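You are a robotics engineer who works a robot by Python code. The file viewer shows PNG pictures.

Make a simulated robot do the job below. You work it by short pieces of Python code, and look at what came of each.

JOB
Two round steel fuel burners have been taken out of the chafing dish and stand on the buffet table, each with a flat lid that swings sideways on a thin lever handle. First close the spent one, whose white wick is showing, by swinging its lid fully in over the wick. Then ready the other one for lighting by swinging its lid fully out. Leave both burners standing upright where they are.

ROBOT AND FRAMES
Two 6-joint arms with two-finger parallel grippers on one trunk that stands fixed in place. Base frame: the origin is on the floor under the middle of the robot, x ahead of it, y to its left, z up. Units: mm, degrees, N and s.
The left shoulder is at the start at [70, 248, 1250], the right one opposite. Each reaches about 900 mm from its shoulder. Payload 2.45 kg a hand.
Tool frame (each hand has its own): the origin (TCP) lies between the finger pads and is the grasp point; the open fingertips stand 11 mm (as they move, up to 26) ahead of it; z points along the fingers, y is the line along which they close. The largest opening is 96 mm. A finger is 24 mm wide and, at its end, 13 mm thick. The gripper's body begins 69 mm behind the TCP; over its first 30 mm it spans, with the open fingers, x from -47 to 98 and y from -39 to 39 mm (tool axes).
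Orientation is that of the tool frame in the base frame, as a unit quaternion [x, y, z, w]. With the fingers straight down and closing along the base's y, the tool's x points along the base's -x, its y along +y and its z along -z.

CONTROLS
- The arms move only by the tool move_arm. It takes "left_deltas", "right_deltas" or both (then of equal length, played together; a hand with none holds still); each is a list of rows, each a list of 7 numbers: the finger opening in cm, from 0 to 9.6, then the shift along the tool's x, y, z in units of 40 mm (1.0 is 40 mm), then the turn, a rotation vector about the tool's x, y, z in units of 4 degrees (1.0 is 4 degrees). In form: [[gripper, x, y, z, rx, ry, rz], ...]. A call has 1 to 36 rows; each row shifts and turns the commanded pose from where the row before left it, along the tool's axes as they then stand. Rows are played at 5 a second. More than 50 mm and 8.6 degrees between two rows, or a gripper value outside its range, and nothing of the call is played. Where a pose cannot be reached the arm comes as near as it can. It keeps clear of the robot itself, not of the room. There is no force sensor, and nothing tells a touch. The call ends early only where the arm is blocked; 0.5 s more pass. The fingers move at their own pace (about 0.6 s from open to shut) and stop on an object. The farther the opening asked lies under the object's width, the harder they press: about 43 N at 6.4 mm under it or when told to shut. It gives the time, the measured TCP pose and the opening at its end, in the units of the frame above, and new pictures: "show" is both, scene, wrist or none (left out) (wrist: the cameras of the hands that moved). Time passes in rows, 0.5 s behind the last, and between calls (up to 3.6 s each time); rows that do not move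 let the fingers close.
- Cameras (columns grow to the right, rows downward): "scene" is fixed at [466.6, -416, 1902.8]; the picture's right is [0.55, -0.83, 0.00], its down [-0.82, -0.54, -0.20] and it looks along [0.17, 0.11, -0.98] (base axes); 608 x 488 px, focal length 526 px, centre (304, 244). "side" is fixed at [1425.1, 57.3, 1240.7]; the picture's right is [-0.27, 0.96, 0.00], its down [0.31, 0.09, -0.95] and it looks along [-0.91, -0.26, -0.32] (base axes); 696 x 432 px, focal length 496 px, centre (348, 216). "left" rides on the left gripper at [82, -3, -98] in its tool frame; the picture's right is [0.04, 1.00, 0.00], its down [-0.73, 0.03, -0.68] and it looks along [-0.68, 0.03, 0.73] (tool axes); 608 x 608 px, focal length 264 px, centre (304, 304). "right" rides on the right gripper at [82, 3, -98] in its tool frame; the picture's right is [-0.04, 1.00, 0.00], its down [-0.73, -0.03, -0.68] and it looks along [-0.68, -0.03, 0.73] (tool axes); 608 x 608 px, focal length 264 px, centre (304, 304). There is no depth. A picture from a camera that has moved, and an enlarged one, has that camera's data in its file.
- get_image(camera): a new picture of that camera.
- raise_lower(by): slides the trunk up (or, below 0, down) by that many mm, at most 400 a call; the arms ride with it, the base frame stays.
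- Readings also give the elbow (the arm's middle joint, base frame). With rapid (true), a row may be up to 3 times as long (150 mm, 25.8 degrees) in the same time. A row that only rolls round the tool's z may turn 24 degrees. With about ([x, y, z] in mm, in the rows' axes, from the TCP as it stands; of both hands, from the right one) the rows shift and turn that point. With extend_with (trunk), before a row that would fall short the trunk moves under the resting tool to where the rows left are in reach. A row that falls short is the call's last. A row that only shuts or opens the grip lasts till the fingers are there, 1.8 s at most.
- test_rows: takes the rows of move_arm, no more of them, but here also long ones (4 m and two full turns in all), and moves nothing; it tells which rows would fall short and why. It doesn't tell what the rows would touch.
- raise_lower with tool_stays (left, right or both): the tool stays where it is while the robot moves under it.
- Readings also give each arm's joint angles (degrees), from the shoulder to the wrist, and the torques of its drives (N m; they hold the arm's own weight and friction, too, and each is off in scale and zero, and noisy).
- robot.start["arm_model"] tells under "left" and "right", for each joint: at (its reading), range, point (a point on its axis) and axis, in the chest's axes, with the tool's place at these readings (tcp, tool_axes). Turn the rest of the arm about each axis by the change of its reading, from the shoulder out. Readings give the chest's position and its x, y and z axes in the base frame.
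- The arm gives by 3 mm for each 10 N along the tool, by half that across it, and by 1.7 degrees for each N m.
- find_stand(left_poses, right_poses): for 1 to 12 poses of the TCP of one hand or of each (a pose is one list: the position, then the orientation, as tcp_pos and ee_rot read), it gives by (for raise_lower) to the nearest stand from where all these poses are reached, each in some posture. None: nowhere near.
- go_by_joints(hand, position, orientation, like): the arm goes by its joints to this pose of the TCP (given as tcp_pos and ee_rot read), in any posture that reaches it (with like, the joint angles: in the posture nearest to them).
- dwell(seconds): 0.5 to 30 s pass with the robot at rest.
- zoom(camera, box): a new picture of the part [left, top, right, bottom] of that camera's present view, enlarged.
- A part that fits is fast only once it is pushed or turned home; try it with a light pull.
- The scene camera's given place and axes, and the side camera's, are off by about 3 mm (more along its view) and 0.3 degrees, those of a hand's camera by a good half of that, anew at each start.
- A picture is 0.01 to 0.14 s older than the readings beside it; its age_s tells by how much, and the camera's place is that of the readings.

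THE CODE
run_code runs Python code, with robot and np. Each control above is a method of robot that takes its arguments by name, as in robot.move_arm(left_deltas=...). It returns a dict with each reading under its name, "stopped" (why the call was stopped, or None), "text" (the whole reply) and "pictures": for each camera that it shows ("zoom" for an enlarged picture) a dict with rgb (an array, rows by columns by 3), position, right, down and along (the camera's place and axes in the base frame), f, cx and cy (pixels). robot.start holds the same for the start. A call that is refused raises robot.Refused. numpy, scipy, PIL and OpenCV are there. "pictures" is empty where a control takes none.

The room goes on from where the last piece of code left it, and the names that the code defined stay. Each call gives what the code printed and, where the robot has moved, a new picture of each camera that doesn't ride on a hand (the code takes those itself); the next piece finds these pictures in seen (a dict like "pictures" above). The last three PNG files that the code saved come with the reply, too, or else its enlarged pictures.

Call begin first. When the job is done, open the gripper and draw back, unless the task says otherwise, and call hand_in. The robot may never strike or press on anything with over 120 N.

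Request:
begin()

```text
The code runs in /workdir/runs/start0.
t: 0.0
left_tcp_pos: [679.6, 248.0, 1033.5]
left_ee_rot: [-0.001, 1.0, 0.001, 0.0]
left_grip_width: 95.9
left_joint angles: [119.8, 0.1, 0.0, 68.0, -0.2, -51.6, 0.2]
left_joint torques: [25.61, 0.65, -2.34, -5.18, -0.06, 0.08, -0.06]
left_elbow: [411.0, 247.1, 1407.3]
right_tcp_pos: [385.8, -471.4, 1034.9]
right_ee_rot: [0.0, 1.0, 0.001, -0.001]
right_grip_width: 96.0
right_joint angles: [169.8, 77.7, 0.0, 123.9, -85.6, -74.6, 34.4]
right_joint torques: [5.68, -10.59, -1.19, 0.32, -0.07, -0.17, -0.01]
right_elbow: [114.7, -615.5, 1321.2]
trunk travel left (down, up): [-735.0, 105.0]
chest position: [4.1, -1.5, 1251.0]
chest axes: [[1.0, -0.0002, -0.0036], [0.0002, 1.0, 0.0015], [0.0036, -0.0015, 1.0]]
at 0 s; pictures: scene, side
```

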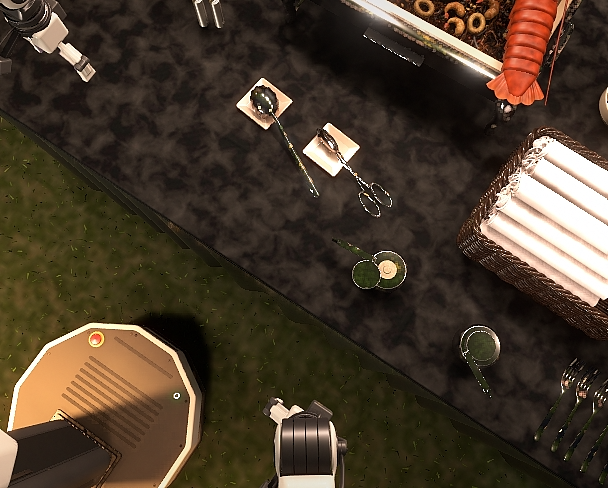

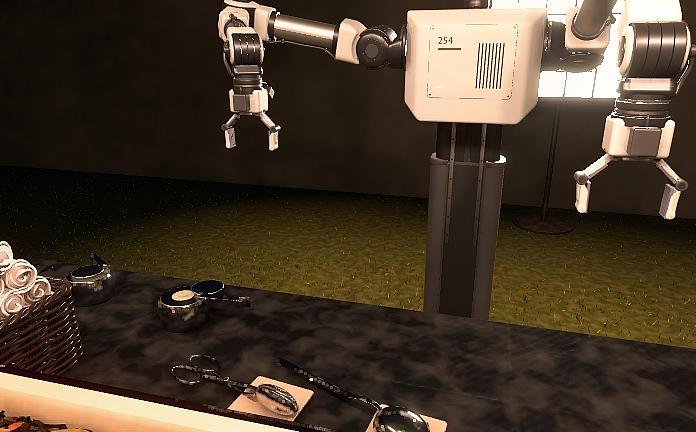

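```python
from PIL import Image
import json
def save(p,name): Image.fromarray(np.asarray(p['rgb']).astype(np.uint8)).save(name)
Z={}
for n,c,b in [('a','scene',[320,220,420,320]),('b','scene',[435,310,535,410]),('c','side',[50,230,270,350])]:
    r=robot.zoom(camera=c,box=b)
    p=r['pictures']['zoom']; Z[n]=p
    save(p,n+'.png'); print({k:v for k,v in p.items() if k!='rgb'}, p['rgb'].shape)
print(robot.start['arm_model'])
print(robot.start.keys())
```

```text
{'position': array([ 466.6, -416. , 1902.8]), 'right': array([ 0.5524, -0.8336,  0.    ]), 'down': array([-0.8159, -0.5407, -0.2048]), 'along': array([ 0.1707,  0.1131, -0.9788]), 'f': 2567.2, 'cx': -18.1, 'cy': 117.1, 'age_s': 0.072} (488, 608, 3)
{'position': array([ 466.6, -416. , 1902.8]), 'right': array([ 0.5524, -0.8336,  0.    ]), 'down': array([-0.8159, -0.5407, -0.2048]), 'along': array([ 0.1707,  0.1131, -0.9788]), 'f': 2567.2, 'cx': -579.3, 'cy': -322.1, 'age_s': 0.072} (488, 608, 3)
{'position': array([1425.1,   57.3, 1240.7]), 'right': array([-0.2732,  0.962 ,  0.    ]), 'down': array([ 0.3073,  0.0873, -0.9476]), 'along': array([-0.9116, -0.2588, -0.3195]), 'f': 1569.9, 'cx': 942.8, 'cy': -18.1, 'age_s': 0.1} (432, 696, 3)
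{'left': {'at': [119.85, 0.05, 0.0, 68.01, -0.16, -51.61, 0.15], 'range': [[-66.0, 170.0], [-23.0, 147.0], [0.0, 0.0], [2.0, 144.0], [-164.0, 164.0], [-115.0, 115.0], [-172.0, 172.0]], 'point': [[65.5, 177.8, 0.2], [65.5, 250.1, 0.1], [163.1, 250.3, 56.6], [406.3, 250.7, 161.5], [503.8, 250.7, 124.7], [670.7, 250.6, -5.5], [671.1, 250.6, -60.5]], 'axis': [[0.0, -1.0, 0.0015], [-0.5009, 0.0013, 0.8655], [0.0, 0.0, 0.0], [-0.0008, 1.0, -0.002], [-0.7885, 0.0006, 0.615], [-0.0009, -1.0, -0.0002], [-0.0076, -0.0002, 1.0]], 'slides': [False, False, False, False, False, False, False], 'tcp': [672.3, 250.6, -212.0], 'tool_axes': [[-1.0, -0.0018, -0.0076], [-0.0018, 1.0, 0.0002], [0.0076, 0.0002, -1.0]]}, 'right': {'at': [169.83, 77.68, 0.0, 123.93, -85.59, -74.59, 34.41], 'range': [[-66.0, 170.0], [-23.0, 147.0], [0.0, 0.0], [2.0, 144.0], [-164.0, 164.0], [-115.0, 115.0], [-172.0, 172.0]], 'point': [[65.5, -174.0, 0.8], [65.5, -246.3, 0.9], [69.6, -356.4, 24.7], [109.9, -613.3, 75.1], [207.2, -584.2, 51.4], [375.8, -468.9, -4.0], [376.1, -469.0, -58.9]], 'axis': [[0.0, -1.0, 0.0015], [0.9849, -0.0003, -0.173], [0.0, 0.0, 0.0], [0.1691, 0.2149, 0.9619], [0.7966, 0.5448, -0.2617], [0.5656, -0.8246, 0.0049], [0.0062, -0.0018, -1.0]], 'slides': [False, False, False, False, False, False, False], 'tcp': [377.1, -469.3, -210.5], 'tool_axes': [[-1.0, -0.0006, -0.0062], [-0.0006, 1.0, -0.0018], [0.0062, -0.0018, -1.0]]}}
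dict_keys(['stopped', 'text', 't', 'left_tcp_pos', 'left_ee_rot', 'left_grip_width', 'left_joint angles', 'left_joint torques', 'left_elbow', 'right_tcp_pos', 'right_ee_rot', 'right_grip_width', 'right_joint angles', 'right_joint torques', 'right_elbow', 'trunk travel left (down, up)', 'chest position', 'chest axes', 'pictures', 'arm_model'])
at 0 s; pictures: a.png, b.png, c.png
```

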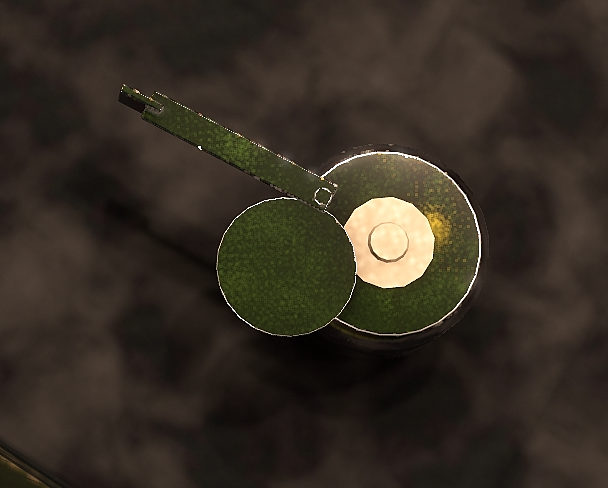

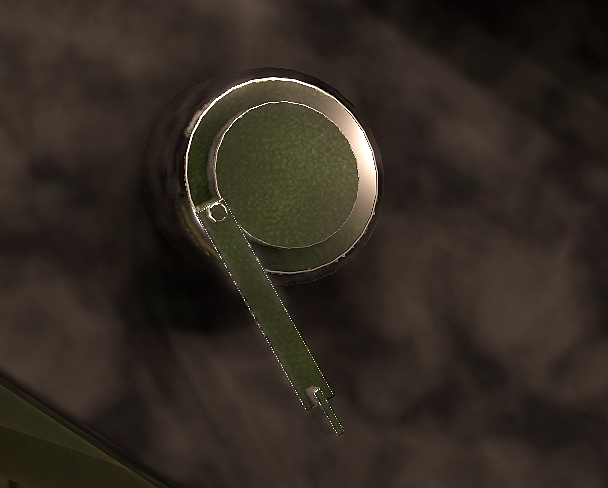

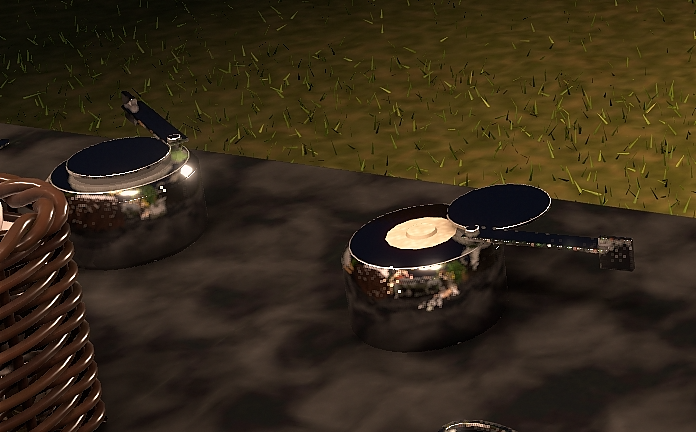

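```python
for n,c,b in [('d','side',[150,265,266,337]),('e','side',[40,240,156,312])]:
    r=robot.zoom(camera=c,box=b)
    p=r['pictures']['zoom']; Z[n]=p
    im=np.asarray(p['rgb']).astype(float)/255
    Image.fromarray((im**0.6*255).astype(np.uint8)).save(n+'.png'); print({k:v for k,v in p.items() if k!='rgb'}, p['rgb'].shape)
def ray(p,u,v):
    d=np.array(p['along'])+np.array(p['right'])*(u-p['cx'])/p['f']+np.array(p['down'])*(v-p['cy'])/p['f']
    return np.array(p['position'],float),d/np.linalg.norm(d)
def tri(*obs):
    A=np.zeros((3,3));b=np.zeros(3);R=[]
    for p,u,v in obs:
        o,d=ray(p,u,v);M=np.eye(3)-np.outer(d,d);A+=M;b+=M@o;R.append((o,M))
    x=np.linalg.solve(A,b)
    return x.round(1),[round(float(np.linalg.norm(M@(x-o))),1) for o,M in R]
def onz(p,u,v,z):
    o,d=ray(p,u,v);return (o+d*(z-o[2])/d[2]).round(1)
def proj(p,X):
    d=np.array(X,float)-np.array(p['position']);z=d@np.array(p['along'])
    return np.array([p['cx']+p['f']*(d@np.array(p['right']))/z,p['cy']+p['f']*(d@np.array(p['down']))/z])
print('pivA',tri((Z['a'],323,196),(Z['c'],472,229)))
print('wickA',tri((Z['a'],388,242),(Z['c'],422,229)))
print('lidA',tri((Z['a'],286,267),(Z['c'],499,207)))
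print('tabA',tri((Z['a'],123,87),(Z['c'],632,238)))
print('pivB',tri((Z['b'],218,212),(Z['c'],174,137)))
print('lidB',tri((Z['b'],287,174),(Z['c'],118,157)))
print('tabB',tri((Z['b'],341,432),(Z['c'],124,92)))
```

```text
{'position': array([1425.1,   57.3, 1240.7]), 'right': array([-0.2732,  0.962 ,  0.    ]), 'down': array([ 0.3073,  0.0873, -0.9476]), 'along': array([-0.9116, -0.2588, -0.3195]), 'f': 2977.4, 'cx': 1188.0, 'cy': -294.0, 'age_s': 0.1} (432, 696, 3)
{'position': array([1425.1,   57.3, 1240.7]), 'right': array([-0.2732,  0.962 ,  0.    ]), 'down': array([ 0.3073,  0.0873, -0.9476]), 'along': array([-0.9116, -0.2588, -0.3195]), 'f': 2977.4, 'cx': 1848.0, 'cy': -144.0, 'age_s': 0.1} (432, 696, 3)
pivA (array([ 709.2, -431.7,  811.3]), [0.1, 0.1])
wickA (array([ 708.8, -465.9,  806.2]), [0.1, 0.1])
lidA (array([ 674.8, -434.9,  808.3]), [0.1, 0.1])
tabA (array([ 700.9, -333.5,  815.3]), [0.6, 0.6])
pivB (array([ 650.4, -691.2,  812.5]), [0.6, 0.6])
lidB (array([ 680.6, -708.6,  809.3]), [0.3, 0.3])
tabB (array([ 601. , -775.8,  815.3]), [1.1, 1.1])
at 0 s; pictures: d.png, e.png
```

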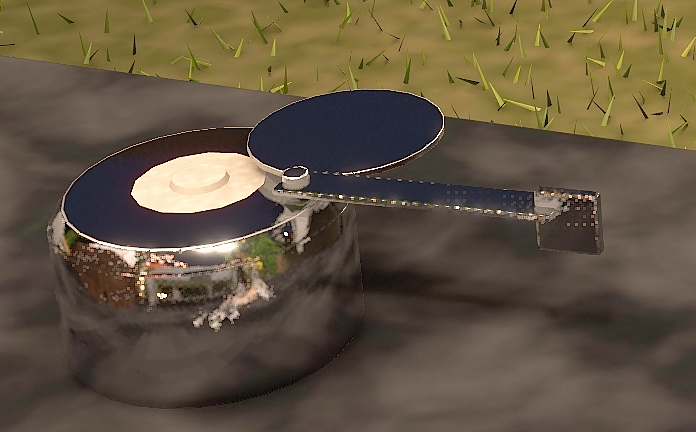

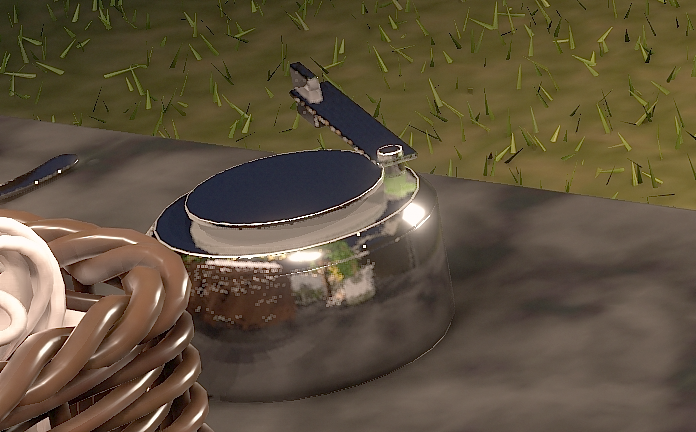

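```python
from scipy.spatial.transform import Rotation as Rot
from scipy.optimize import least_squares
AM=robot.start['arm_model']
def fk(q,hand='right',full=False):
    m=AM[hand];R=np.eye(3);t=np.zeros(3);pts=[]
    for i in range(7):
        p=np.array(m['point'][i]);pts.append(R@p+t)
        if i==2: continue
        a=np.array(m['axis'][i]);a=a/np.linalg.norm(a)
        Ri=Rot.from_rotvec(a*np.radians(q[i]-m['at'][i])).as_matrix()
        t=t+R@(p-Ri@p);R=R@Ri
    P=R@np.array(m['tcp'])+t;Rt=R@np.array(m['tool_axes']).T
    return (P,Rt,pts) if full else (P,Rt)
def ik(P,Rt,chestz,q0,hand='right'):
    m=AM[hand];idx=[0,1,3,4,5,6];lo=np.array([m['range'][i][0] for i in idx]);hi=np.array([m['range'][i][1] for i in idx])
    Pc=np.array(P)-np.array([4.1,-1.5,chestz])
    def f(x):
        q=np.zeros(7);q[idx]=x;p,R=fk(q,hand)
        return np.r_[p-Pc,200*Rot.from_matrix(R@Rt.T).as_rotvec()]
    s=least_squares(f,np.clip(np.array(q0,float)[idx],lo+.01,hi-.01),bounds=(lo,hi))
    q=np.zeros(7);q[idx]=s.x
    return q,np.linalg.norm(s.fun)
def Rdown(az):
    x=np.array([np.cos(np.radians(az)),np.sin(np.radians(az)),0]);z=np.array([0,0,-1.]);return np.c_[x,np.cross(z,x),z]
def u(az): return np.array([np.cos(np.radians(az)),np.sin(np.radians(az)),0])
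def pose(P,R): return list(map(float,P))+list(map(float,Rot.from_matrix(R).as_quat()))
pA=np.array([709.2,-431.7,810]);pB=np.array([650.4,-691.2,810])
print(robot.find_stand(right_poses=[pose(pA+95*u(a),Rdown(a)) for a in (95,120,150,180)])['text'])
print(robot.find_stand(right_poses=[pose(pB+95*u(a),Rdown(a)) for a in (240,)])['text'])
for cz in (1250,1150,1100,1050,1000):
    print(cz)
    for a in (95,180):
        q,e=ik(pA+95*u(a),Rdown(a),cz,[120,10,0,60,0,-50,0]);print(' A',a,q.round(0),round(e,1))
    for a in (240,200,150):
        for tilt in (0,25,35):
            R=Rot.from_rotvec(u(225)*np.radians(tilt)).as_matrix()@Rdown(a)
            q,e=ik(pB+95*u(a),R,cz,[120,40,0,60,0,-50,0]);print(' B',a,tilt,R[:,2].round(2),q.round(0),round(e,1))
print('bottom A',[ (z,proj(Z['d'],np.array([708.8,-465.9,z])+44*u(30)).round()) for z in (750,755,760,765)])
print('table edge',[onz(seen['scene'] if 'seen' in globals() and 'scene' in seen else robot.start['pictures']['scene'],*p,760) for p in [(0,111),(300,308),(570,487)]])
```

```text
by: -200.0
by: None
1250
 A 95 [ 83.   8.   0.  30.   1. -53.  77.] 0.0
 A 180 [ 96.  20.   0.  62.  -4. -34. -16.] 0.0
 B 240 0 [ 0.  0. -1.] [  70.   42.    0.   10.   15.  -53. -106.] 69.3
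 B 240 25 [ 0.3  -0.3  -0.91] [  67.   41.    0.   10.   18.  -36. -107.] 15.4
 B 240 35 [ 0.41 -0.41 -0.82] [  71.   41.    0.   22.   19.  -20. -112.] 0.0
 B 200 0 [ 0.  0. -1.] [ 70.  41.   0.  10.  15. -60. -66.] 24.1
 B 200 25 [ 0.3  -0.3  -0.91] [ 89.  44.   0.  50.  -1. -14. -63.] 0.0
 B 200 35 [ 0.41 -0.41 -0.82] [ 91.  44.   0.  60.  20.   4. -85.] 0.0
 B 150 0 [ 0.  0. -1.] [ 82.  37.   0.  31.   6. -53. -10.] 0.0
 B 150 25 [ 0.3  -0.3  -0.91] [ 97.  40.   0.  68. -67.  -7.  55.] 0.0
 B 150 35 [ 0.41 -0.41 -0.82] [ 97.  40.   0.  74.  27.  15. -39.] 0.0
1150
 A 95 [100.   8.   0.  49.  -2. -51.  78.] 0.0
 A 180 [111.  22.   0.  73. -12. -37. -10.] 0.0
 B 240 0 [ 0.  0. -1.] [  81.   44.    0.   10.    6.  -63. -105.] 50.4
 B 240 25 [ 0.3  -0.3  -0.91] [  91.   45.    0.   31.   -1.  -35. -104.] 0.0
 B 240 35 [ 0.41 -0.41 -0.82] [ 99.  47.   0.  48. -19. -14. -91.] 0.0
 B 200 0 [ 0.  0. -1.] [ 81.  43.   0.  10.   7. -72. -65.] 5.2
 B 200 25 [ 0.3  -0.3  -0.91] [111.  50.   0.  64. -43. -19. -33.] 0.0
 B 200 35 [ 0.41 -0.41 -0.82] [ 113.   52.    0.   73. -106.  -13.   28.] 0.0
 B 150 0 [ 0.  0. -1.] [103.  41.   0.  49. -11. -51.  -3.] 0.0
 B 150 25 [ 0.3  -0.3  -0.91] [116.  46.   0.  79. -79. -18.  57.] 0.0
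 B 150 35 [ 0.41 -0.41 -0.82] [ 116.   47.    0.   86. -129.  -21.  106.] 0.0
1100
 A 95 [106.   9.   0.  53.  -3. -53.  78.] 0.0
 A 180 [117.  22.   0.  76. -15. -41.  -8.] 0.0
 B 240 0 [ 0.  0. -1.] [  87.   44.    0.   10.    2.  -68. -105.] 44.9
 B 240 25 [ 0.3  -0.3  -0.91] [102.  47.   0.  38. -13. -35. -99.] 0.0
 B 240 35 [ 0.41 -0.41 -0.82] [109.  49.   0.  53. -37. -17. -79.] 0.0
 B 200 0 [ 0.  0. -1.] [ 89.  44.   0.  15.   1. -75. -64.] 0.0
 B 200 25 [ 0.3  -0.3  -0.91] [120.  52.   0.  68. -54. -25. -27.] 0.0
 B 200 35 [ 0.41 -0.41 -0.82] [123.  55.   0.  77. -99. -19.  14.] 0.0
 B 150 0 [ 0.  0. -1.] [111.  42.   0.  53. -18. -54.   0.] 0.0
 B 150 25 [ 0.3  -0.3  -0.91] [125.  48.   0.  82. -78. -24.  53.] 0.0
 B 150 35 [ 0.41 -0.41 -0.82] [ 126.   50.    0.   90. -118.  -25.   91.] 0.0
1050
 A 95 [112.   9.   0.  55.  -4. -57.  79.] 0.0
 A 180 [123.  23.   0.  78. -17. -45.  -7.] 0.0
 B 240 0 [ 0.  0. -1.] [  92.   45.    0.   10.   -2.  -73. -104.] 41.8
 B 240 25 [ 0.3  -0.3  -0.91] [110.  48.   0.  42. -22. -38. -95.] 0.0
 B 240 35 [ 0.41 -0.41 -0.82] [118.  51.   0.  57. -48. -22. -74.] 0.0
 B 200 0 [ 0.  0. -1.] [101.  45.   0.  24.  -8. -74. -62.] 0.0
 B 200 25 [ 0.3  -0.3  -0.91] [129.  54.   0.  70. -59. -31. -25.] 0.0
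 B 200 35 [ 0.41 -0.41 -0.82] [133.  58.   0.  79. -94. -26.   5.] 0.0
 B 150 0 [ 0.  0. -1.] [118.  43.   0.  56. -23. -58.   3.] 0.0
 B 150 25 [ 0.3  -0.3  -0.91] [133.  50.   0.  84. -77. -31.  49.] 0.0
 B 150 35 [ 0.41 -0.41 -0.82] [ 134.   52.    0.   92. -110.  -30.   79.] 0.0
1000
 A 95 [116.   9.   0.  55.  -4. -61.  79.] 0.0
 A 180 [129.  23.   0.  78. -18. -50.  -6.] 0.0
 B 240 0 [ 0.  0. -1.] [  98.   45.    0.   10.   -6.  -77. -104.] 41.3
 B 240 25 [ 0.3  -0.3  -0.91] [117.  48.   0.  43. -28. -43. -93.] 0.0
 B 240 35 [ 0.41 -0.41 -0.82] [125.  51.   0.  58. -52. -28. -73.] 0.0
 B 200 0 [ 0.  0. -1.] [107.  45.   0.  25. -13. -78. -61.] 0.0
 B 200 25 [ 0.3  -0.3  -0.91] [136.  55.   0.  71. -62. -38. -26.] 0.0
 B 200 35 [ 0.41 -0.41 -0.82] [141.  59.   0.  80. -91. -33.  -2.] 0.0
 B 150 0 [ 0.  0. -1.] [124.  43.   0.  56. -26. -63.   4.] 0.0
 B 150 25 [ 0.3  -0.3  -0.91] [140.  50.   0.  85. -74. -37.  45.] 0.0
 B 150 35 [ 0.41 -0.41 -0.82] [ 142.   53.    0.   93. -102.  -36.   69.] 0.0
bottom A [(750, array([211., 406.])), (755, array([209., 392.])), (760, array([208., 378.])), (765, array([206., 363.]))]
table edge [array([537.8, 485.7, 760. ]), array([ 543.2, -354.9,  760. ]), array([  544.5, -1010.2,   760. ])]
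at 0 s; pictures: scene, side
```

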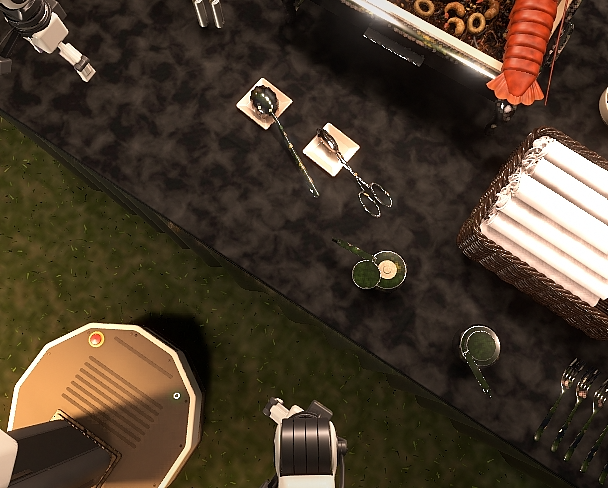

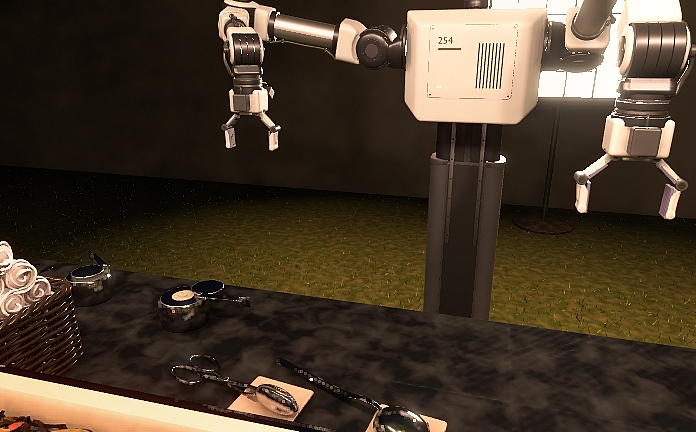

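```python
S={'r':robot.start}
def cur(h='right'):
    r=S['r'];return np.array(r[h+'_tcp_pos'],float),Rot.from_quat(r[h+'_ee_rot']).as_matrix()
def rows_for(poses,g,start=None,step=25,ang=5,h='right'):
    P,R=start if start is not None else cur(h);rows=[]
    for P1,R1 in poses:
        P1=np.array(P1,float);rv=Rot.from_matrix(R.T@R1).as_rotvec()
        n=max(1,int(np.ceil(max(np.linalg.norm(P1-P)/step,np.degrees(np.linalg.norm(rv))/ang)-1e-6)))
        d=(P1-P)/n;dR=Rot.from_rotvec(rv/n).as_matrix()
        for i in range(n):
            rows.append([float(g)]+list(map(float,R.T@d/40))+list(map(float,np.degrees(rv/n)/4)))
            R=R@dR
        P=P1;R=R1
    return rows
def rep(r,h='right'):
    print('t',r['t'],'stopped',r['stopped'],'pos',r[h+'_tcp_pos'],'R x,z',cur(h)[1][:,0].round(3),cur(h)[1][:,2].round(3),'grip',r[h+'_grip_width'],'\n q',r[h+'_joint angles'],'tq',r[h+'_joint torques'],'chest',r['chest position'])
def go(poses,g,step=25,ang=5,show='none',start=None,h='right'):
    rows=rows_for(poses,g,start,step,ang,h)
    for i in range(0,len(rows),36):
        r=robot.move_arm(**{h+'_deltas':rows[i:i+36]},show=show if i+36>=len(rows) else 'none');S['r']=r
        if r['stopped']: print(r['text']);break
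    rep(r,h);return r
r=go([([560,-400,1035],Rdown(180))],9.6)
r=robot.raise_lower(by=-130,tool_stays='both');S['r']=r;print(r['text'])
```

```text
t 2.9 stopped None pos [558.1, -402.2, 1037.3] R x,z [-1.    -0.     0.002] [-0.002  0.002 -1.   ] grip 96.0 
 q [134.9, 24.3, 0.0, 96.3, -27.2, -39.1, 4.0] tq [12.93, -2.94, -0.91, -3.43, 0.03, -0.18, -0.01] chest [6.0, -1.1, 1249.6]
t: 5.5
left_tcp_pos: [679.4, 248.4, 1033.6]
left_ee_rot: [-0.001, 1.0, 0.001, 0.0]
left_grip_width: 95.9
left_joint angles: [130.1, 0.0, 0.0, 64.1, -0.2, -65.8, 0.2]
left_joint torques: [24.01, 1.27, -2.17, -6.03, -0.09, 0.13, -0.07]
left_elbow: [377.4, 247.3, 1339.5]
right_tcp_pos: [559.0, -402.1, 1037.9]
right_ee_rot: [0.0, 1.0, 0.001, -0.001]
right_grip_width: 96.0
right_joint angles: [147.9, 22.9, 0.0, 92.5, -23.4, -55.4, 1.1]
right_joint torques: [11.61, -3.91, -0.63, -4.7, 0.04, -0.09, -0.05]
right_elbow: [275.2, -396.0, 1402.8]
trunk travel left (down, up): [-605.0, 235.0]
chest position: [5.1, -1.2, 1122.3]
chest axes: [[1.0, 0.0, -0.0044], [0.0, 1.0, 0.0008], [0.0044, -0.0008, 1.0]]
at 6 s; pictures: scene, side
```

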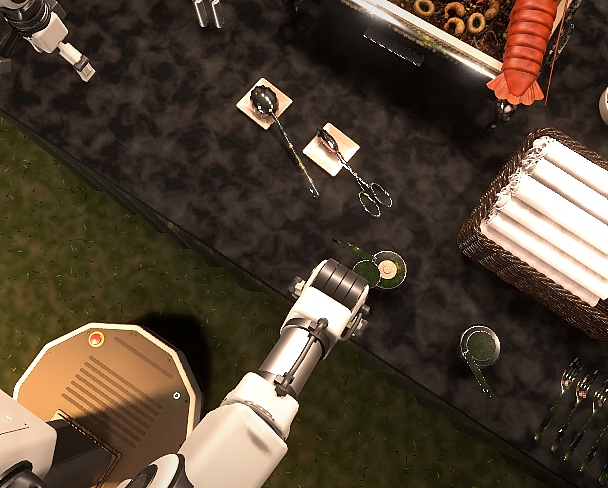

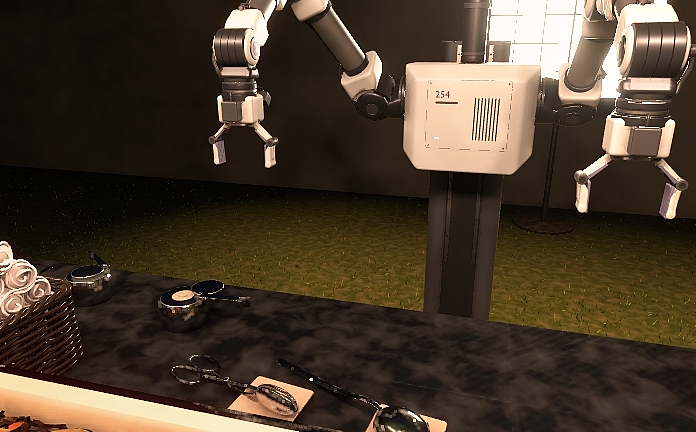

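```python
H={}
def snap(n,cam='right',box=None,gam=0.7):
    r=robot.get_image(camera=cam) if box is None else robot.zoom(camera=cam,box=list(map(int,box)))
    p=r['pictures'][cam if box is None else 'zoom'];H[n]=p
    im=np.asarray(p['rgb']).astype(float)/255
    Image.fromarray((im**gam*255).astype(np.uint8)).save(n+'.png');return p
r=go([([660,-430,890],Rdown(180))],9.6)
snap('h1')
r=go([([701,-350,880],Rdown(95))],9.6)
snap('h2')
```

```text
t 7.8 stopped None pos [659.3, -433.2, 890.4] R x,z [-1.     0.     0.002] [-0.002  0.    -1.   ] grip 96.0 
 q [118.6, 20.1, 0.0, 64.8, -11.9, -52.7, -10.6] tq [16.58, -2.16, -0.89, -4.37, 0.01, -0.21, -0.05] chest [5.3, -1.2, 1122.3]
t 12.3 stopped None pos [702.7, -347.9, 878.5] R x,z [-0.092  0.996 -0.003] [ 0.    -0.003 -1.   ] grip 96.0 
 q [112.8, 9.9, 0.0, 56.6, -4.7, -55.7, 78.4] tq [17.81, -0.53, -0.76, -4.68, -0.03, -0.12, -0.06] chest [5.5, -0.5, 1122.2]
at 12 s; pictures: scene, side, h1.png, h2.png
```

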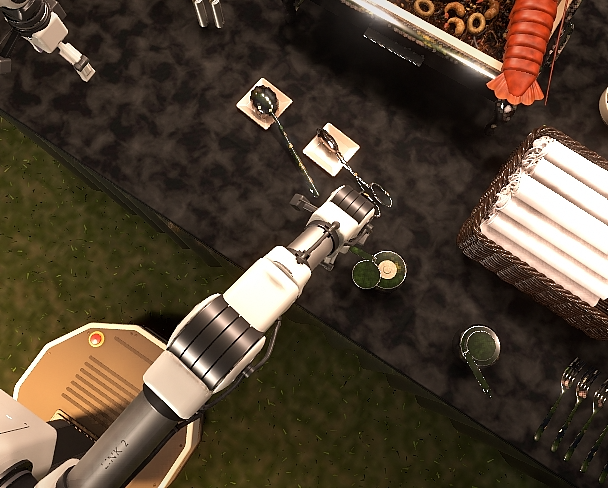

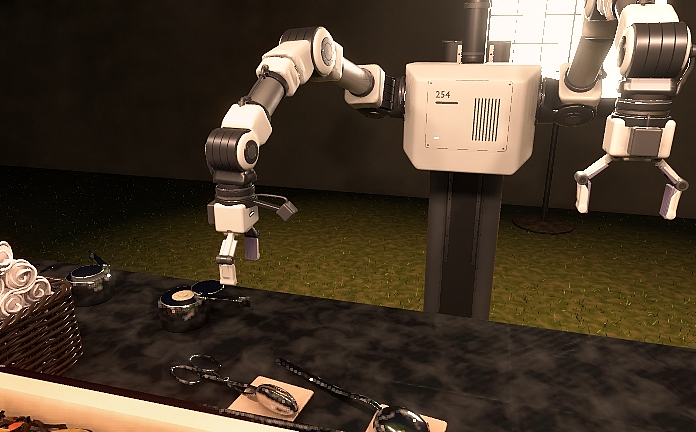

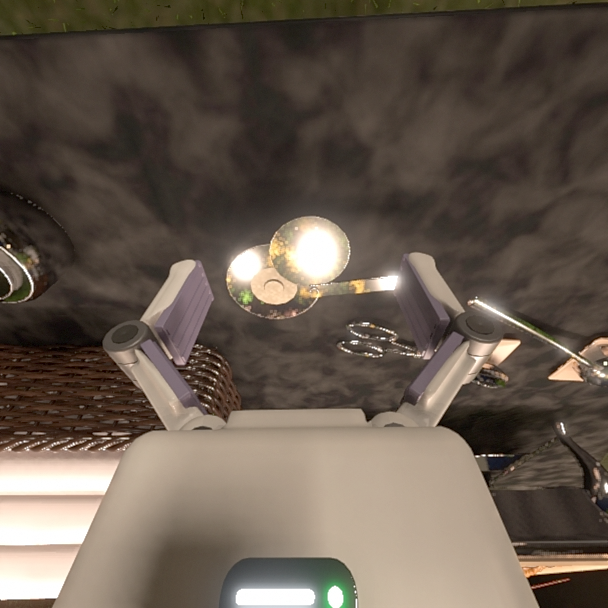

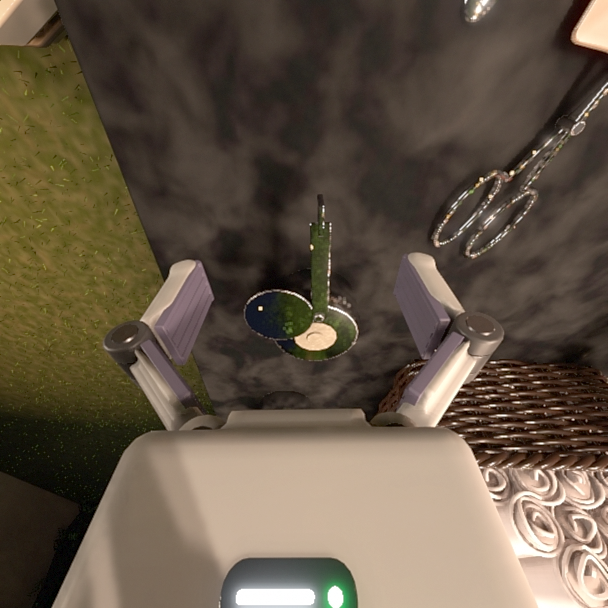

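```python
snap('h2z',box=[215,180,405,370])
r=go([([670,-350,870],Rdown(95))],9.6)
p=snap('h3'); c=proj(p,[700,-400,810]);print(c)
snap('h3z',box=[c[0]-105,c[1]-115,c[0]+105,c[1]+95])
import os; os.remove('h3.png')
```

```text
t 13.3 stopped None pos [669.6, -350.0, 871.4] R x,z [-0.081  0.997 -0.   ] [ 0.006  0.    -1.   ] grip 96.0 
 q [117.6, 11.3, 0.0, 68.9, -7.0, -47.9, 80.0] tq [16.39, -1.2, -0.89, -4.91, 0.03, -0.23, -0.07] chest [5.5, -0.6, 1122.2]
[339.05470593 289.62270348]
at 13 s; pictures: scene, side, h2z.png, h3z.png
```

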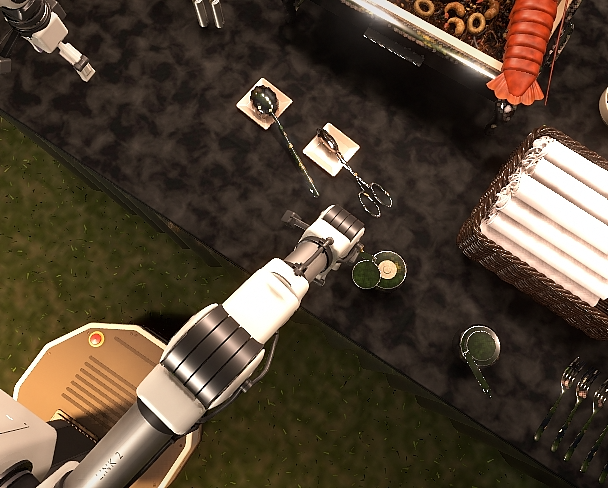

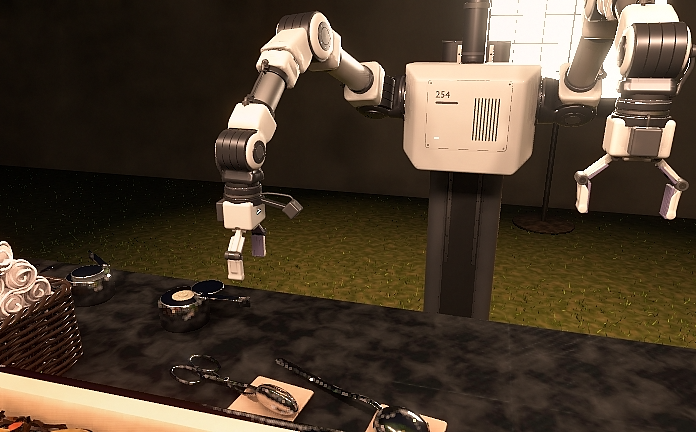

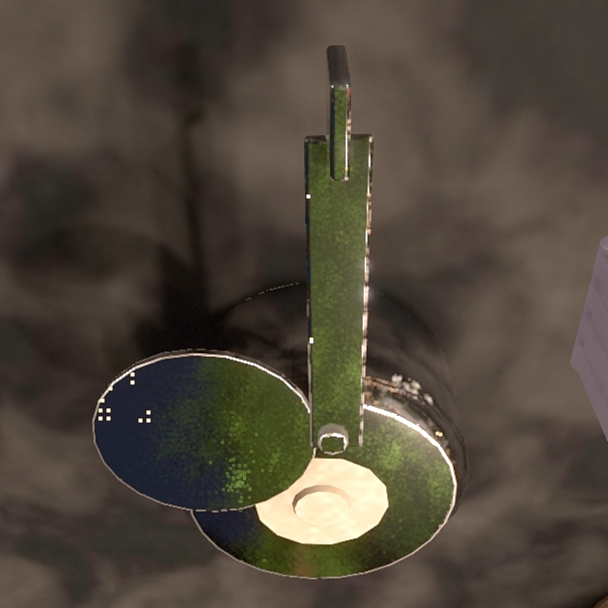

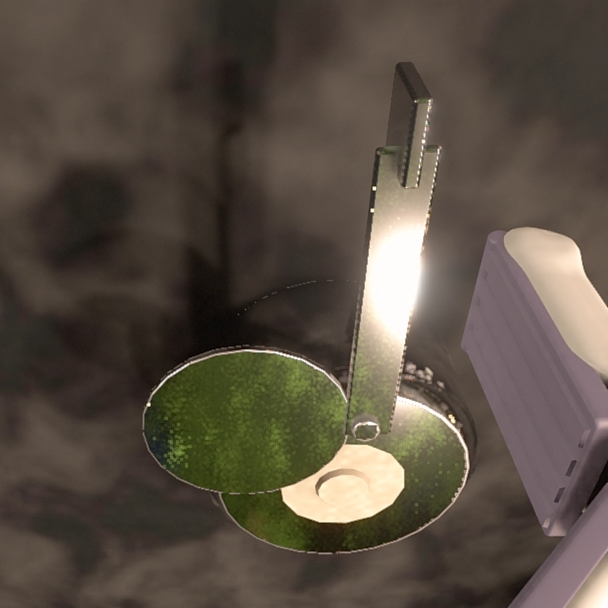

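```python
a,b=H['h2z'],H['h3z']
print('piv',tri((a,333,442),(b,366,431)),onz(a,333,442,811.5),onz(b,366,431,811.5))
print('wick',tri((a,321,505),(b,343,489)),onz(a,321,505,805),onz(b,343,489,805))
print('tab outer top',tri((a,341,84),(b,422,99)),onz(a,341,84,815),onz(b,422,99,815))
print('tab inner top',tri((a,339,179),(b,410,187)),onz(a,339,179,815),onz(b,410,187,815))
print('tab outer bottom',tri((a,336,46),(b,405,63)))
print('handle corners',tri((a,305,137),(b,377,149)),tri((a,372,135),(b,440,146)))
print('h1 piv/wick',onz(H['h1'],314,291,811.5),onz(H['h1'],273,286,805))
print(tri((a,333,442),(b,366,431),(H['h1'],314,291)))
print('tab side', tri((Z['a'],123,87),(Z['d'],601,194)),tri((Z['a'],163,105),(Z['d'],538,189)))
```

```text
piv (array([ 719.5, -424.2,  822.1]), [0.4, 0.4]) [ 721.  -434.6  811.5] [ 723.4 -435.9  811.5]
wick (array([ 719.1, -456.6,  816.8]), [0.5, 0.5]) [ 720.6 -469.9  805. ] [ 723.2 -471.9  805. ]
tab outer top (array([ 712.3, -327.7,  823.9]), [0.4, 0.4]) [ 713.1 -331.   815. ] [ 715.1 -331.8  815. ]
tab inner top (array([ 713.5, -345.6,  826.1]), [0.3, 0.3]) [ 714.6 -351.3  815. ] [ 717.2 -351.9  815. ]
tab outer bottom (array([ 712.1, -326.9,  807.5]), [0.4, 0.4])
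handle corners (array([ 706.6, -340.2,  820.1]), [0.4, 0.4]) (array([ 719.8, -339.3,  819.7]), [0.3, 0.3])
h1 piv/wick [ 725.3 -425.9  811.5] [ 723.6 -461.9  805. ]
(array([ 719.7, -426.3,  819.6]), [0.2, 0.9, 0.9])
tab side (array([ 700.9, -333.1,  814.6]), [0.9, 0.9]) (array([ 703.8, -352.2,  815. ]), [0.6, 0.6])
at 13 s; pictures: none, as the robot has not moved
```

```python
P,R=cur()
r=robot.move_arm(right_deltas=[[1.5,0,0,0,0,0,0]]*2);S['r']=r;rep(r)
def mark(n,pts,gam=0.7):
    import cv2
    p=H[n];im=((np.asarray(p['rgb']).astype(float)/255)**gam*255).astype(np.uint8).copy()
    for X in pts:
        c=proj(p,X);cv2.drawMarker(im,(int(round(c[0])),int(round(c[1]))),(255,0,0),cv2.MARKER_CROSS,9,1)
    Image.fromarray(im).save(n+'.png')
P,R=cur()
pts=[P+R@np.array([x,y,z]) for x in (-12,12) for y in (-7.5,7.5) for z in (0,25)]+[P]
sp=seen['side'];c=proj(sp,P);print(c)
snap('s1','side',[c[0]-58,c[1]-36,c[0]+58,c[1]+36]);mark('s1',pts)
snap('h4',box=[215,180,405,370]);mark('h4',pts)
```

```text
t 14.2 stopped None pos [669.3, -350.0, 871.3] R x,z [-0.081  0.997  0.001] [ 0.004  0.002 -1.   ] grip 14.7 
 q [117.5, 11.3, 0.0, 68.7, -6.9, -48.2, 79.9] tq [16.9, -0.76, -1.12, -4.64, -0.02, -0.12, 0.01] chest [5.3, -0.6, 1122.2]
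[247.20787182 260.71837922]
at 14 s; pictures: scene, side, s1.png, h4.png
```

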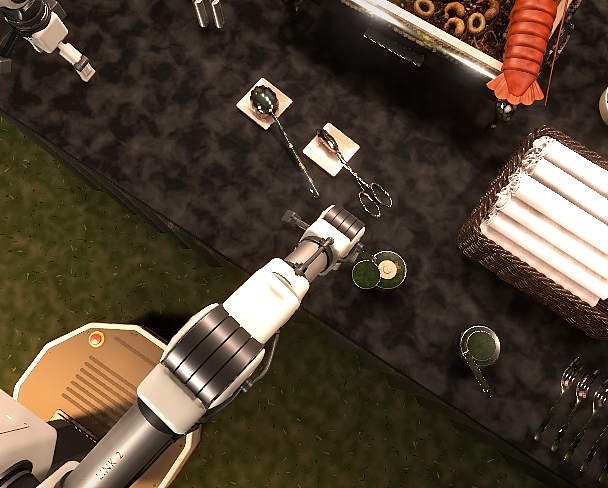

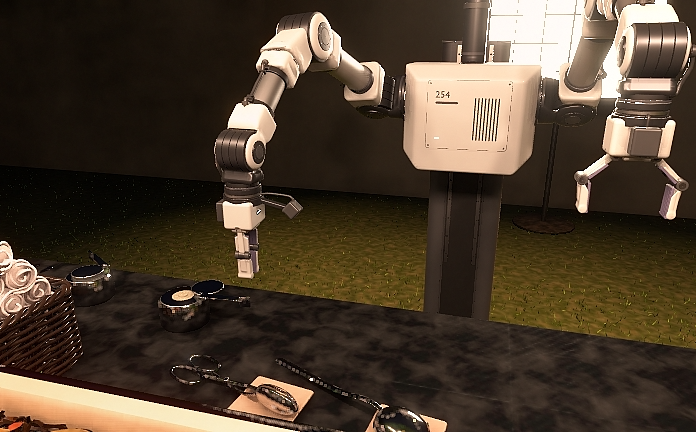

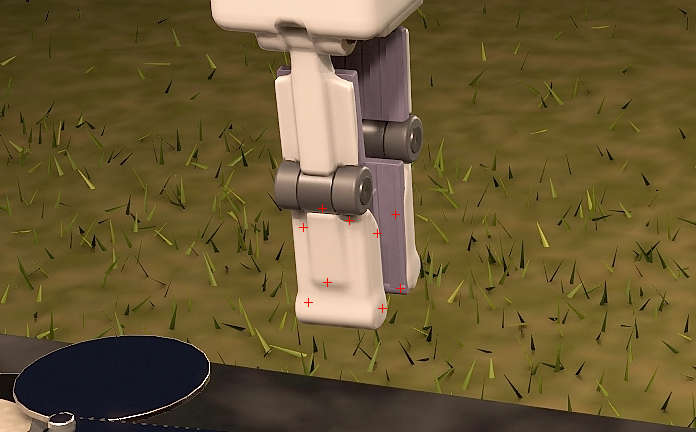

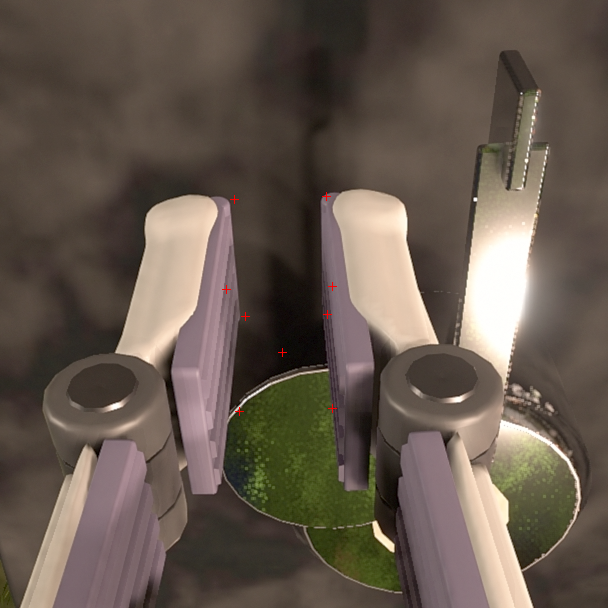

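```python
pA=np.array([720.0,-426.0,0]);aA=94.4
def TA(a,z,r=100): return (pA+r*u(a)+[0,0,z],Rdown(a))
r=go([TA(aA,862)],1.5,step=12)
r=go([TA(aA,856)],1.5,step=12)
print(TA(aA,856)[0])
snap('h5',box=[205,190,405,390])
P,R=cur();c=proj(sp,P-[0,0,30]);snap('s2','side',[c[0]-78,c[1]-36,c[0]+38,c[1]+36])
```

```text
t 15.7 stopped None pos [711.5, -325.2, 862.9] R x,z [-0.079  0.997  0.   ] [-0.003 -0.    -1.   ] grip 14.7 
 q [109.7, 7.4, 0.0, 53.2, -3.0, -56.1, 80.1] tq [17.64, -0.43, -0.86, -5.37, 0.05, -0.05, -0.06] chest [5.6, -0.4, 1122.2]
t 16.3 stopped None pos [712.3, -326.3, 854.3] R x,z [-0.079  0.997  0.001] [-0.001  0.001 -1.   ] grip 14.7 
 q [108.7, 7.6, 0.0, 52.4, -2.9, -55.8, 79.8] tq [18.47, -0.4, -0.97, -4.93, -0.08, -0.07, -0.02] chest [5.8, -0.6, 1122.2]
[ 712.32809719 -326.29472478  856.        ]
at 16 s; pictures: scene, side, h5.png, s2.png
```

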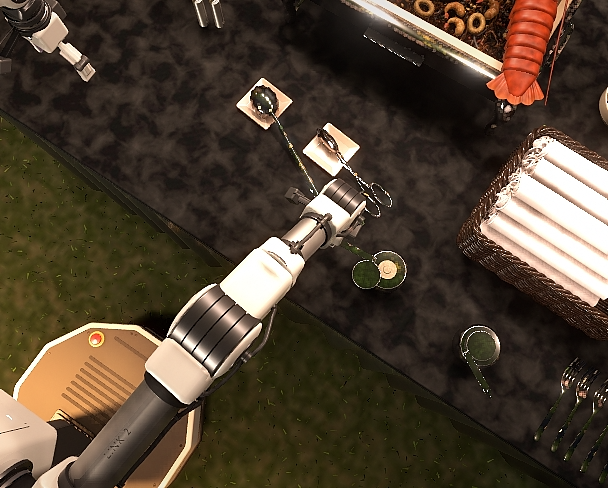

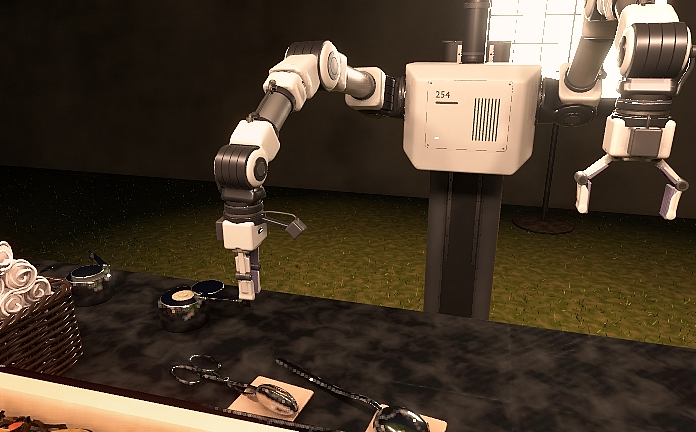

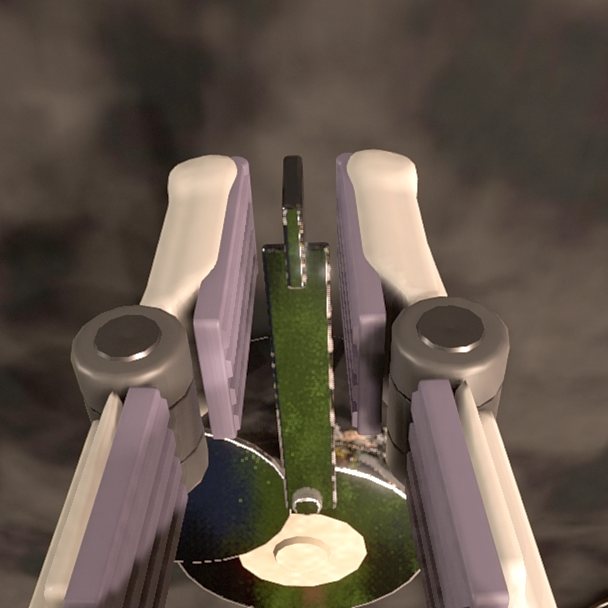

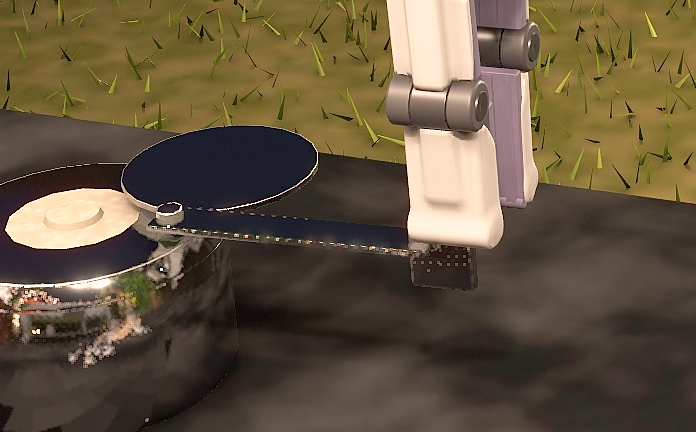

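```python
r=go([TA(aA,830,100.5)],2.0,step=8)
snap('h6',box=[185,250,425,490])
snap('s3','side',[150,258,275,336])
snap('c3','scene',[320,220,420,320])
```

```text
t 17.4 stopped None pos [711.3, -326.8, 830.2] R x,z [-0.072  0.997 -0.007] [ 0.002 -0.007 -1.   ] grip 19.9 
 q [106.1, 7.3, 0.0, 51.5, -2.9, -54.1, 80.5] tq [18.31, -0.17, -0.69, -4.87, -0.03, -0.12, 0.05] chest [5.7, -0.4, 1122.2]
at 17 s; pictures: scene, side, h6.png, s3.png, c3.png
```

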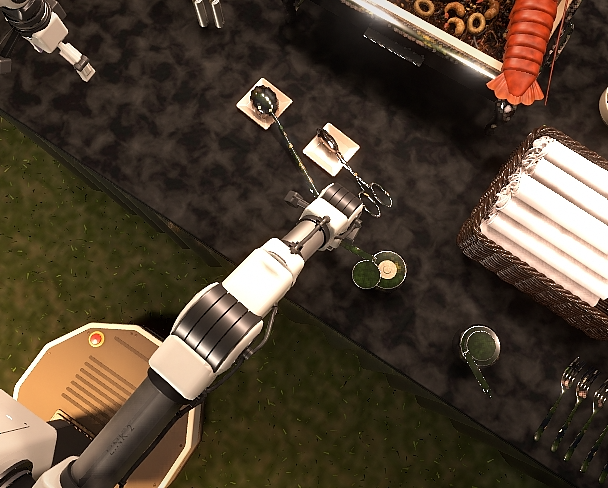

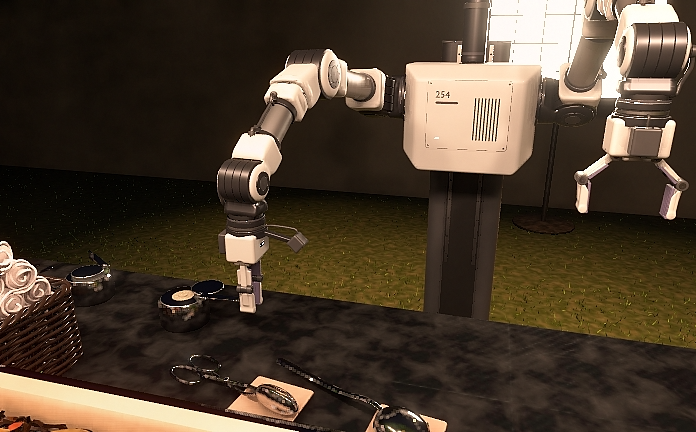

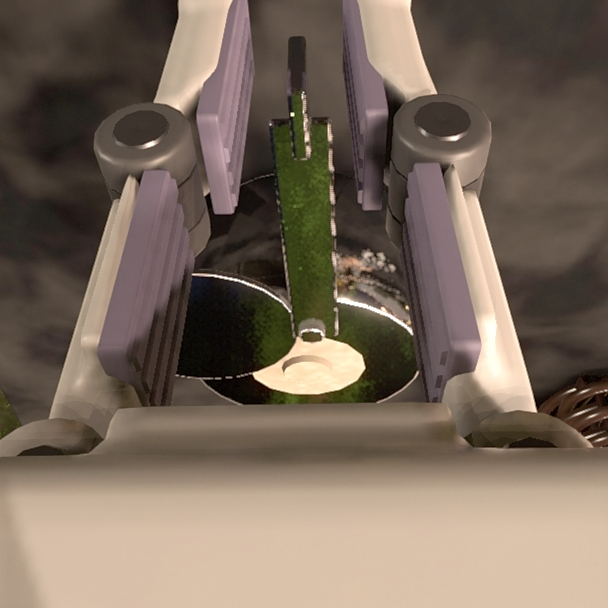

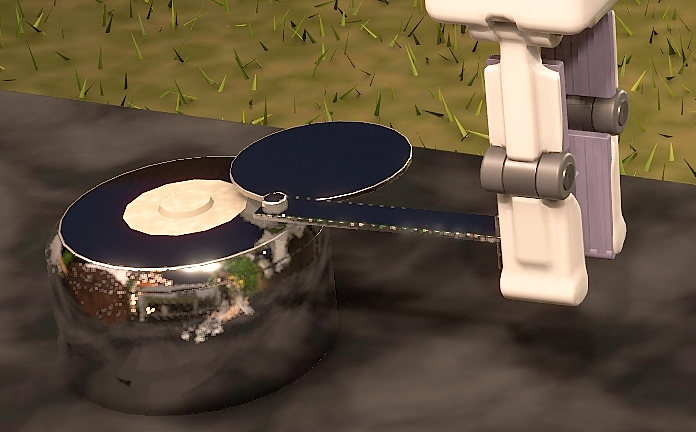

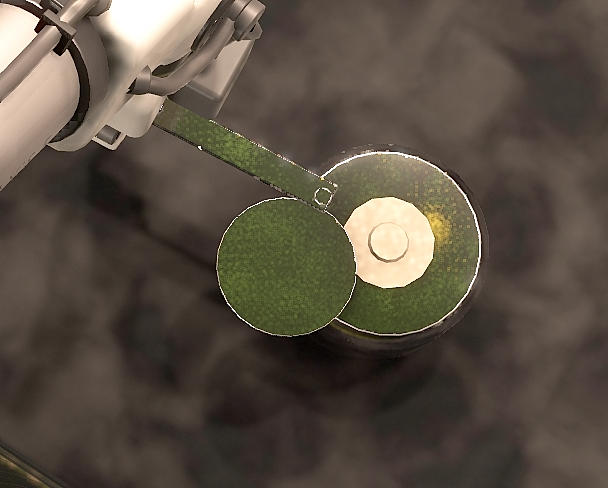

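```python
print('piv',tri((H['h2z'],333,442),(H['h3z'],366,431),(H['h1'],314,291),(H['h5'],307,505),(H['h6'],312,335)))
print('tab top outer',tri((H['h2z'],341,84),(H['h3z'],422,99),(H['h5'],293,208),(H['h6'],299,91)))
print('handle end',tri((H['h2z'],305,137),(H['h3z'],377,149),(H['h5'],263,248),(H['h6'],270,121)))
r=go([TA(aA,830,101)]*2,0.9,step=8)
st=TA(aA,830,101)
r=go([TA(aA+d,830,101) for d in np.arange(1,8.1,1)],0.9,start=st)
snap('h7',box=[185,250,425,490])
snap('s4','side',[150,258,275,336])
snap('c4','scene',[320,220,420,320])
```

```text
piv (array([ 719.3, -426.1,  819.8]), [0.6, 1.1, 0.7, 0.8, 0.2])
tab top outer (array([ 712. , -327.6,  823.7]), [0.3, 0.6, 0.6, 0.3])
handle end (array([ 706.3, -340.5,  818.8]), [0.3, 0.8, 0.5, 0.6])
t 18.0 stopped None pos [714.5, -323.7, 830.7] R x,z [-0.079  0.997  0.006] [ 0.003  0.006 -1.   ] grip 8.0 
 q [105.9, 7.4, 0.0, 51.0, -2.0, -54.3, 79.4] tq [18.23, -0.17, -0.83, -4.67, 0.06, -0.15, -0.02] chest [5.6, -0.5, 1122.2]
t 19.9 stopped None pos [699.1, -326.9, 830.5] R x,z [-0.214  0.977  0.004] [ 0.001  0.004 -1.   ] grip 8.0 
 q [108.6, 8.0, 0.0, 57.4, -3.0, -50.6, 71.9] tq [18.13, -0.08, -1.24, -4.86, -0.03, -0.12, 0.02] chest [5.5, -0.5, 1122.2]
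at 20 s; pictures: scene, side, h7.png, s4.png, c4.png
```

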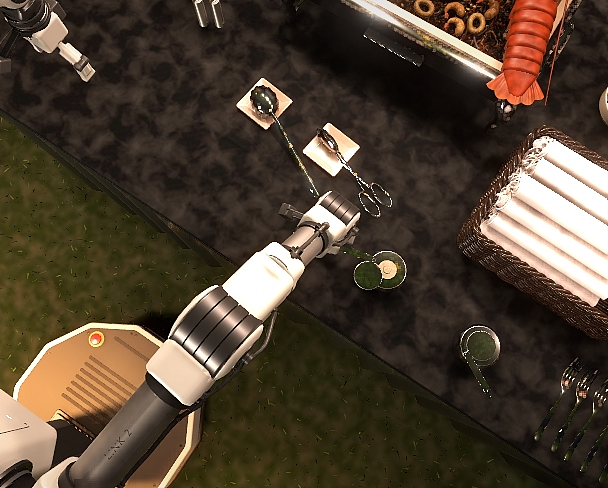

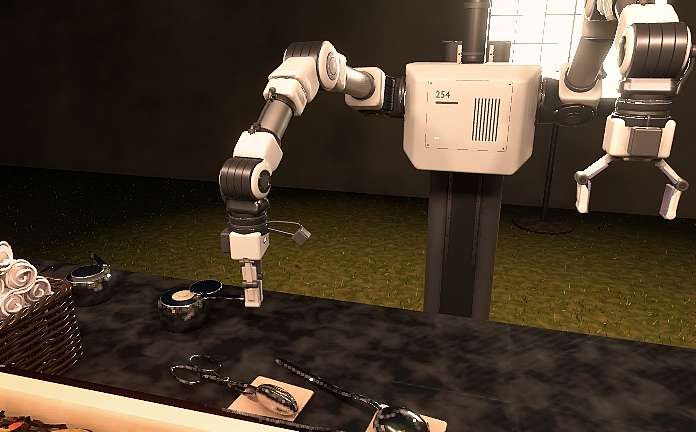

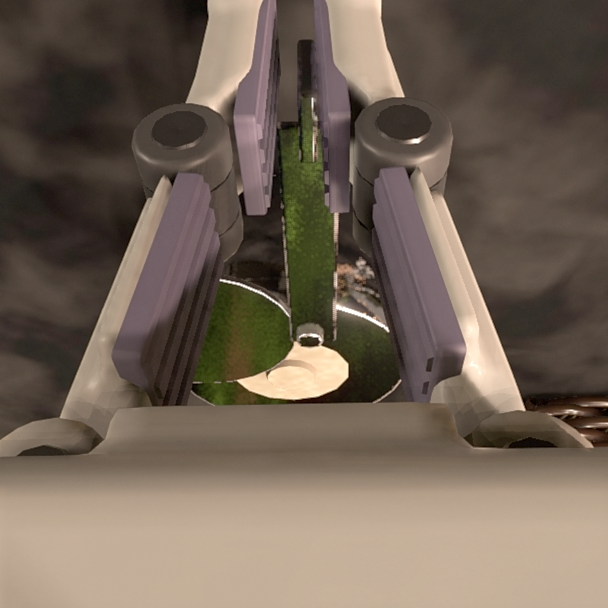

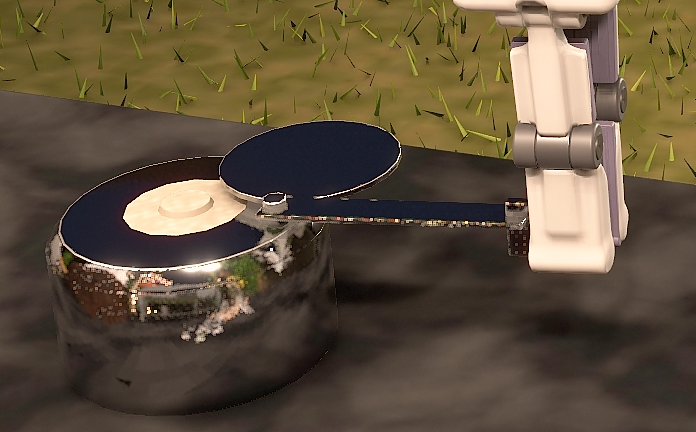

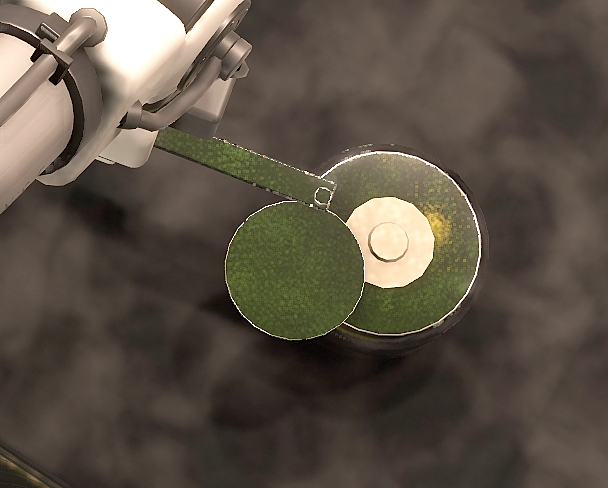

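```python
st=TA(aA+8,830,101)
r=go([TA(aA+d,830,100.5) for d in np.arange(10,50.1,2)],0.9,start=st)
print(TA(aA+50,830,100.5)[0])
snap('h8',box=[185,250,425,490])
snap('s5','side',[150,258,275,336])
snap('c5','scene',[320,220,420,320])
```

```text
t 24.5 stopped None pos [638.3, -367.8, 826.9] R x,z [-0.814  0.581 -0.001] [ 0.006  0.006 -1.   ] grip 8.0 
 q [116.3, 14.6, 0.0, 75.9, -9.4, -39.5, 29.6] tq [16.21, -0.98, -0.79, -3.82, 0.01, -0.2, 0.0] chest [5.3, -0.8, 1122.2]
[ 638.28337351 -367.4966415   830.        ]
at 24 s; pictures: scene, side, h8.png, s5.png, c5.png
```

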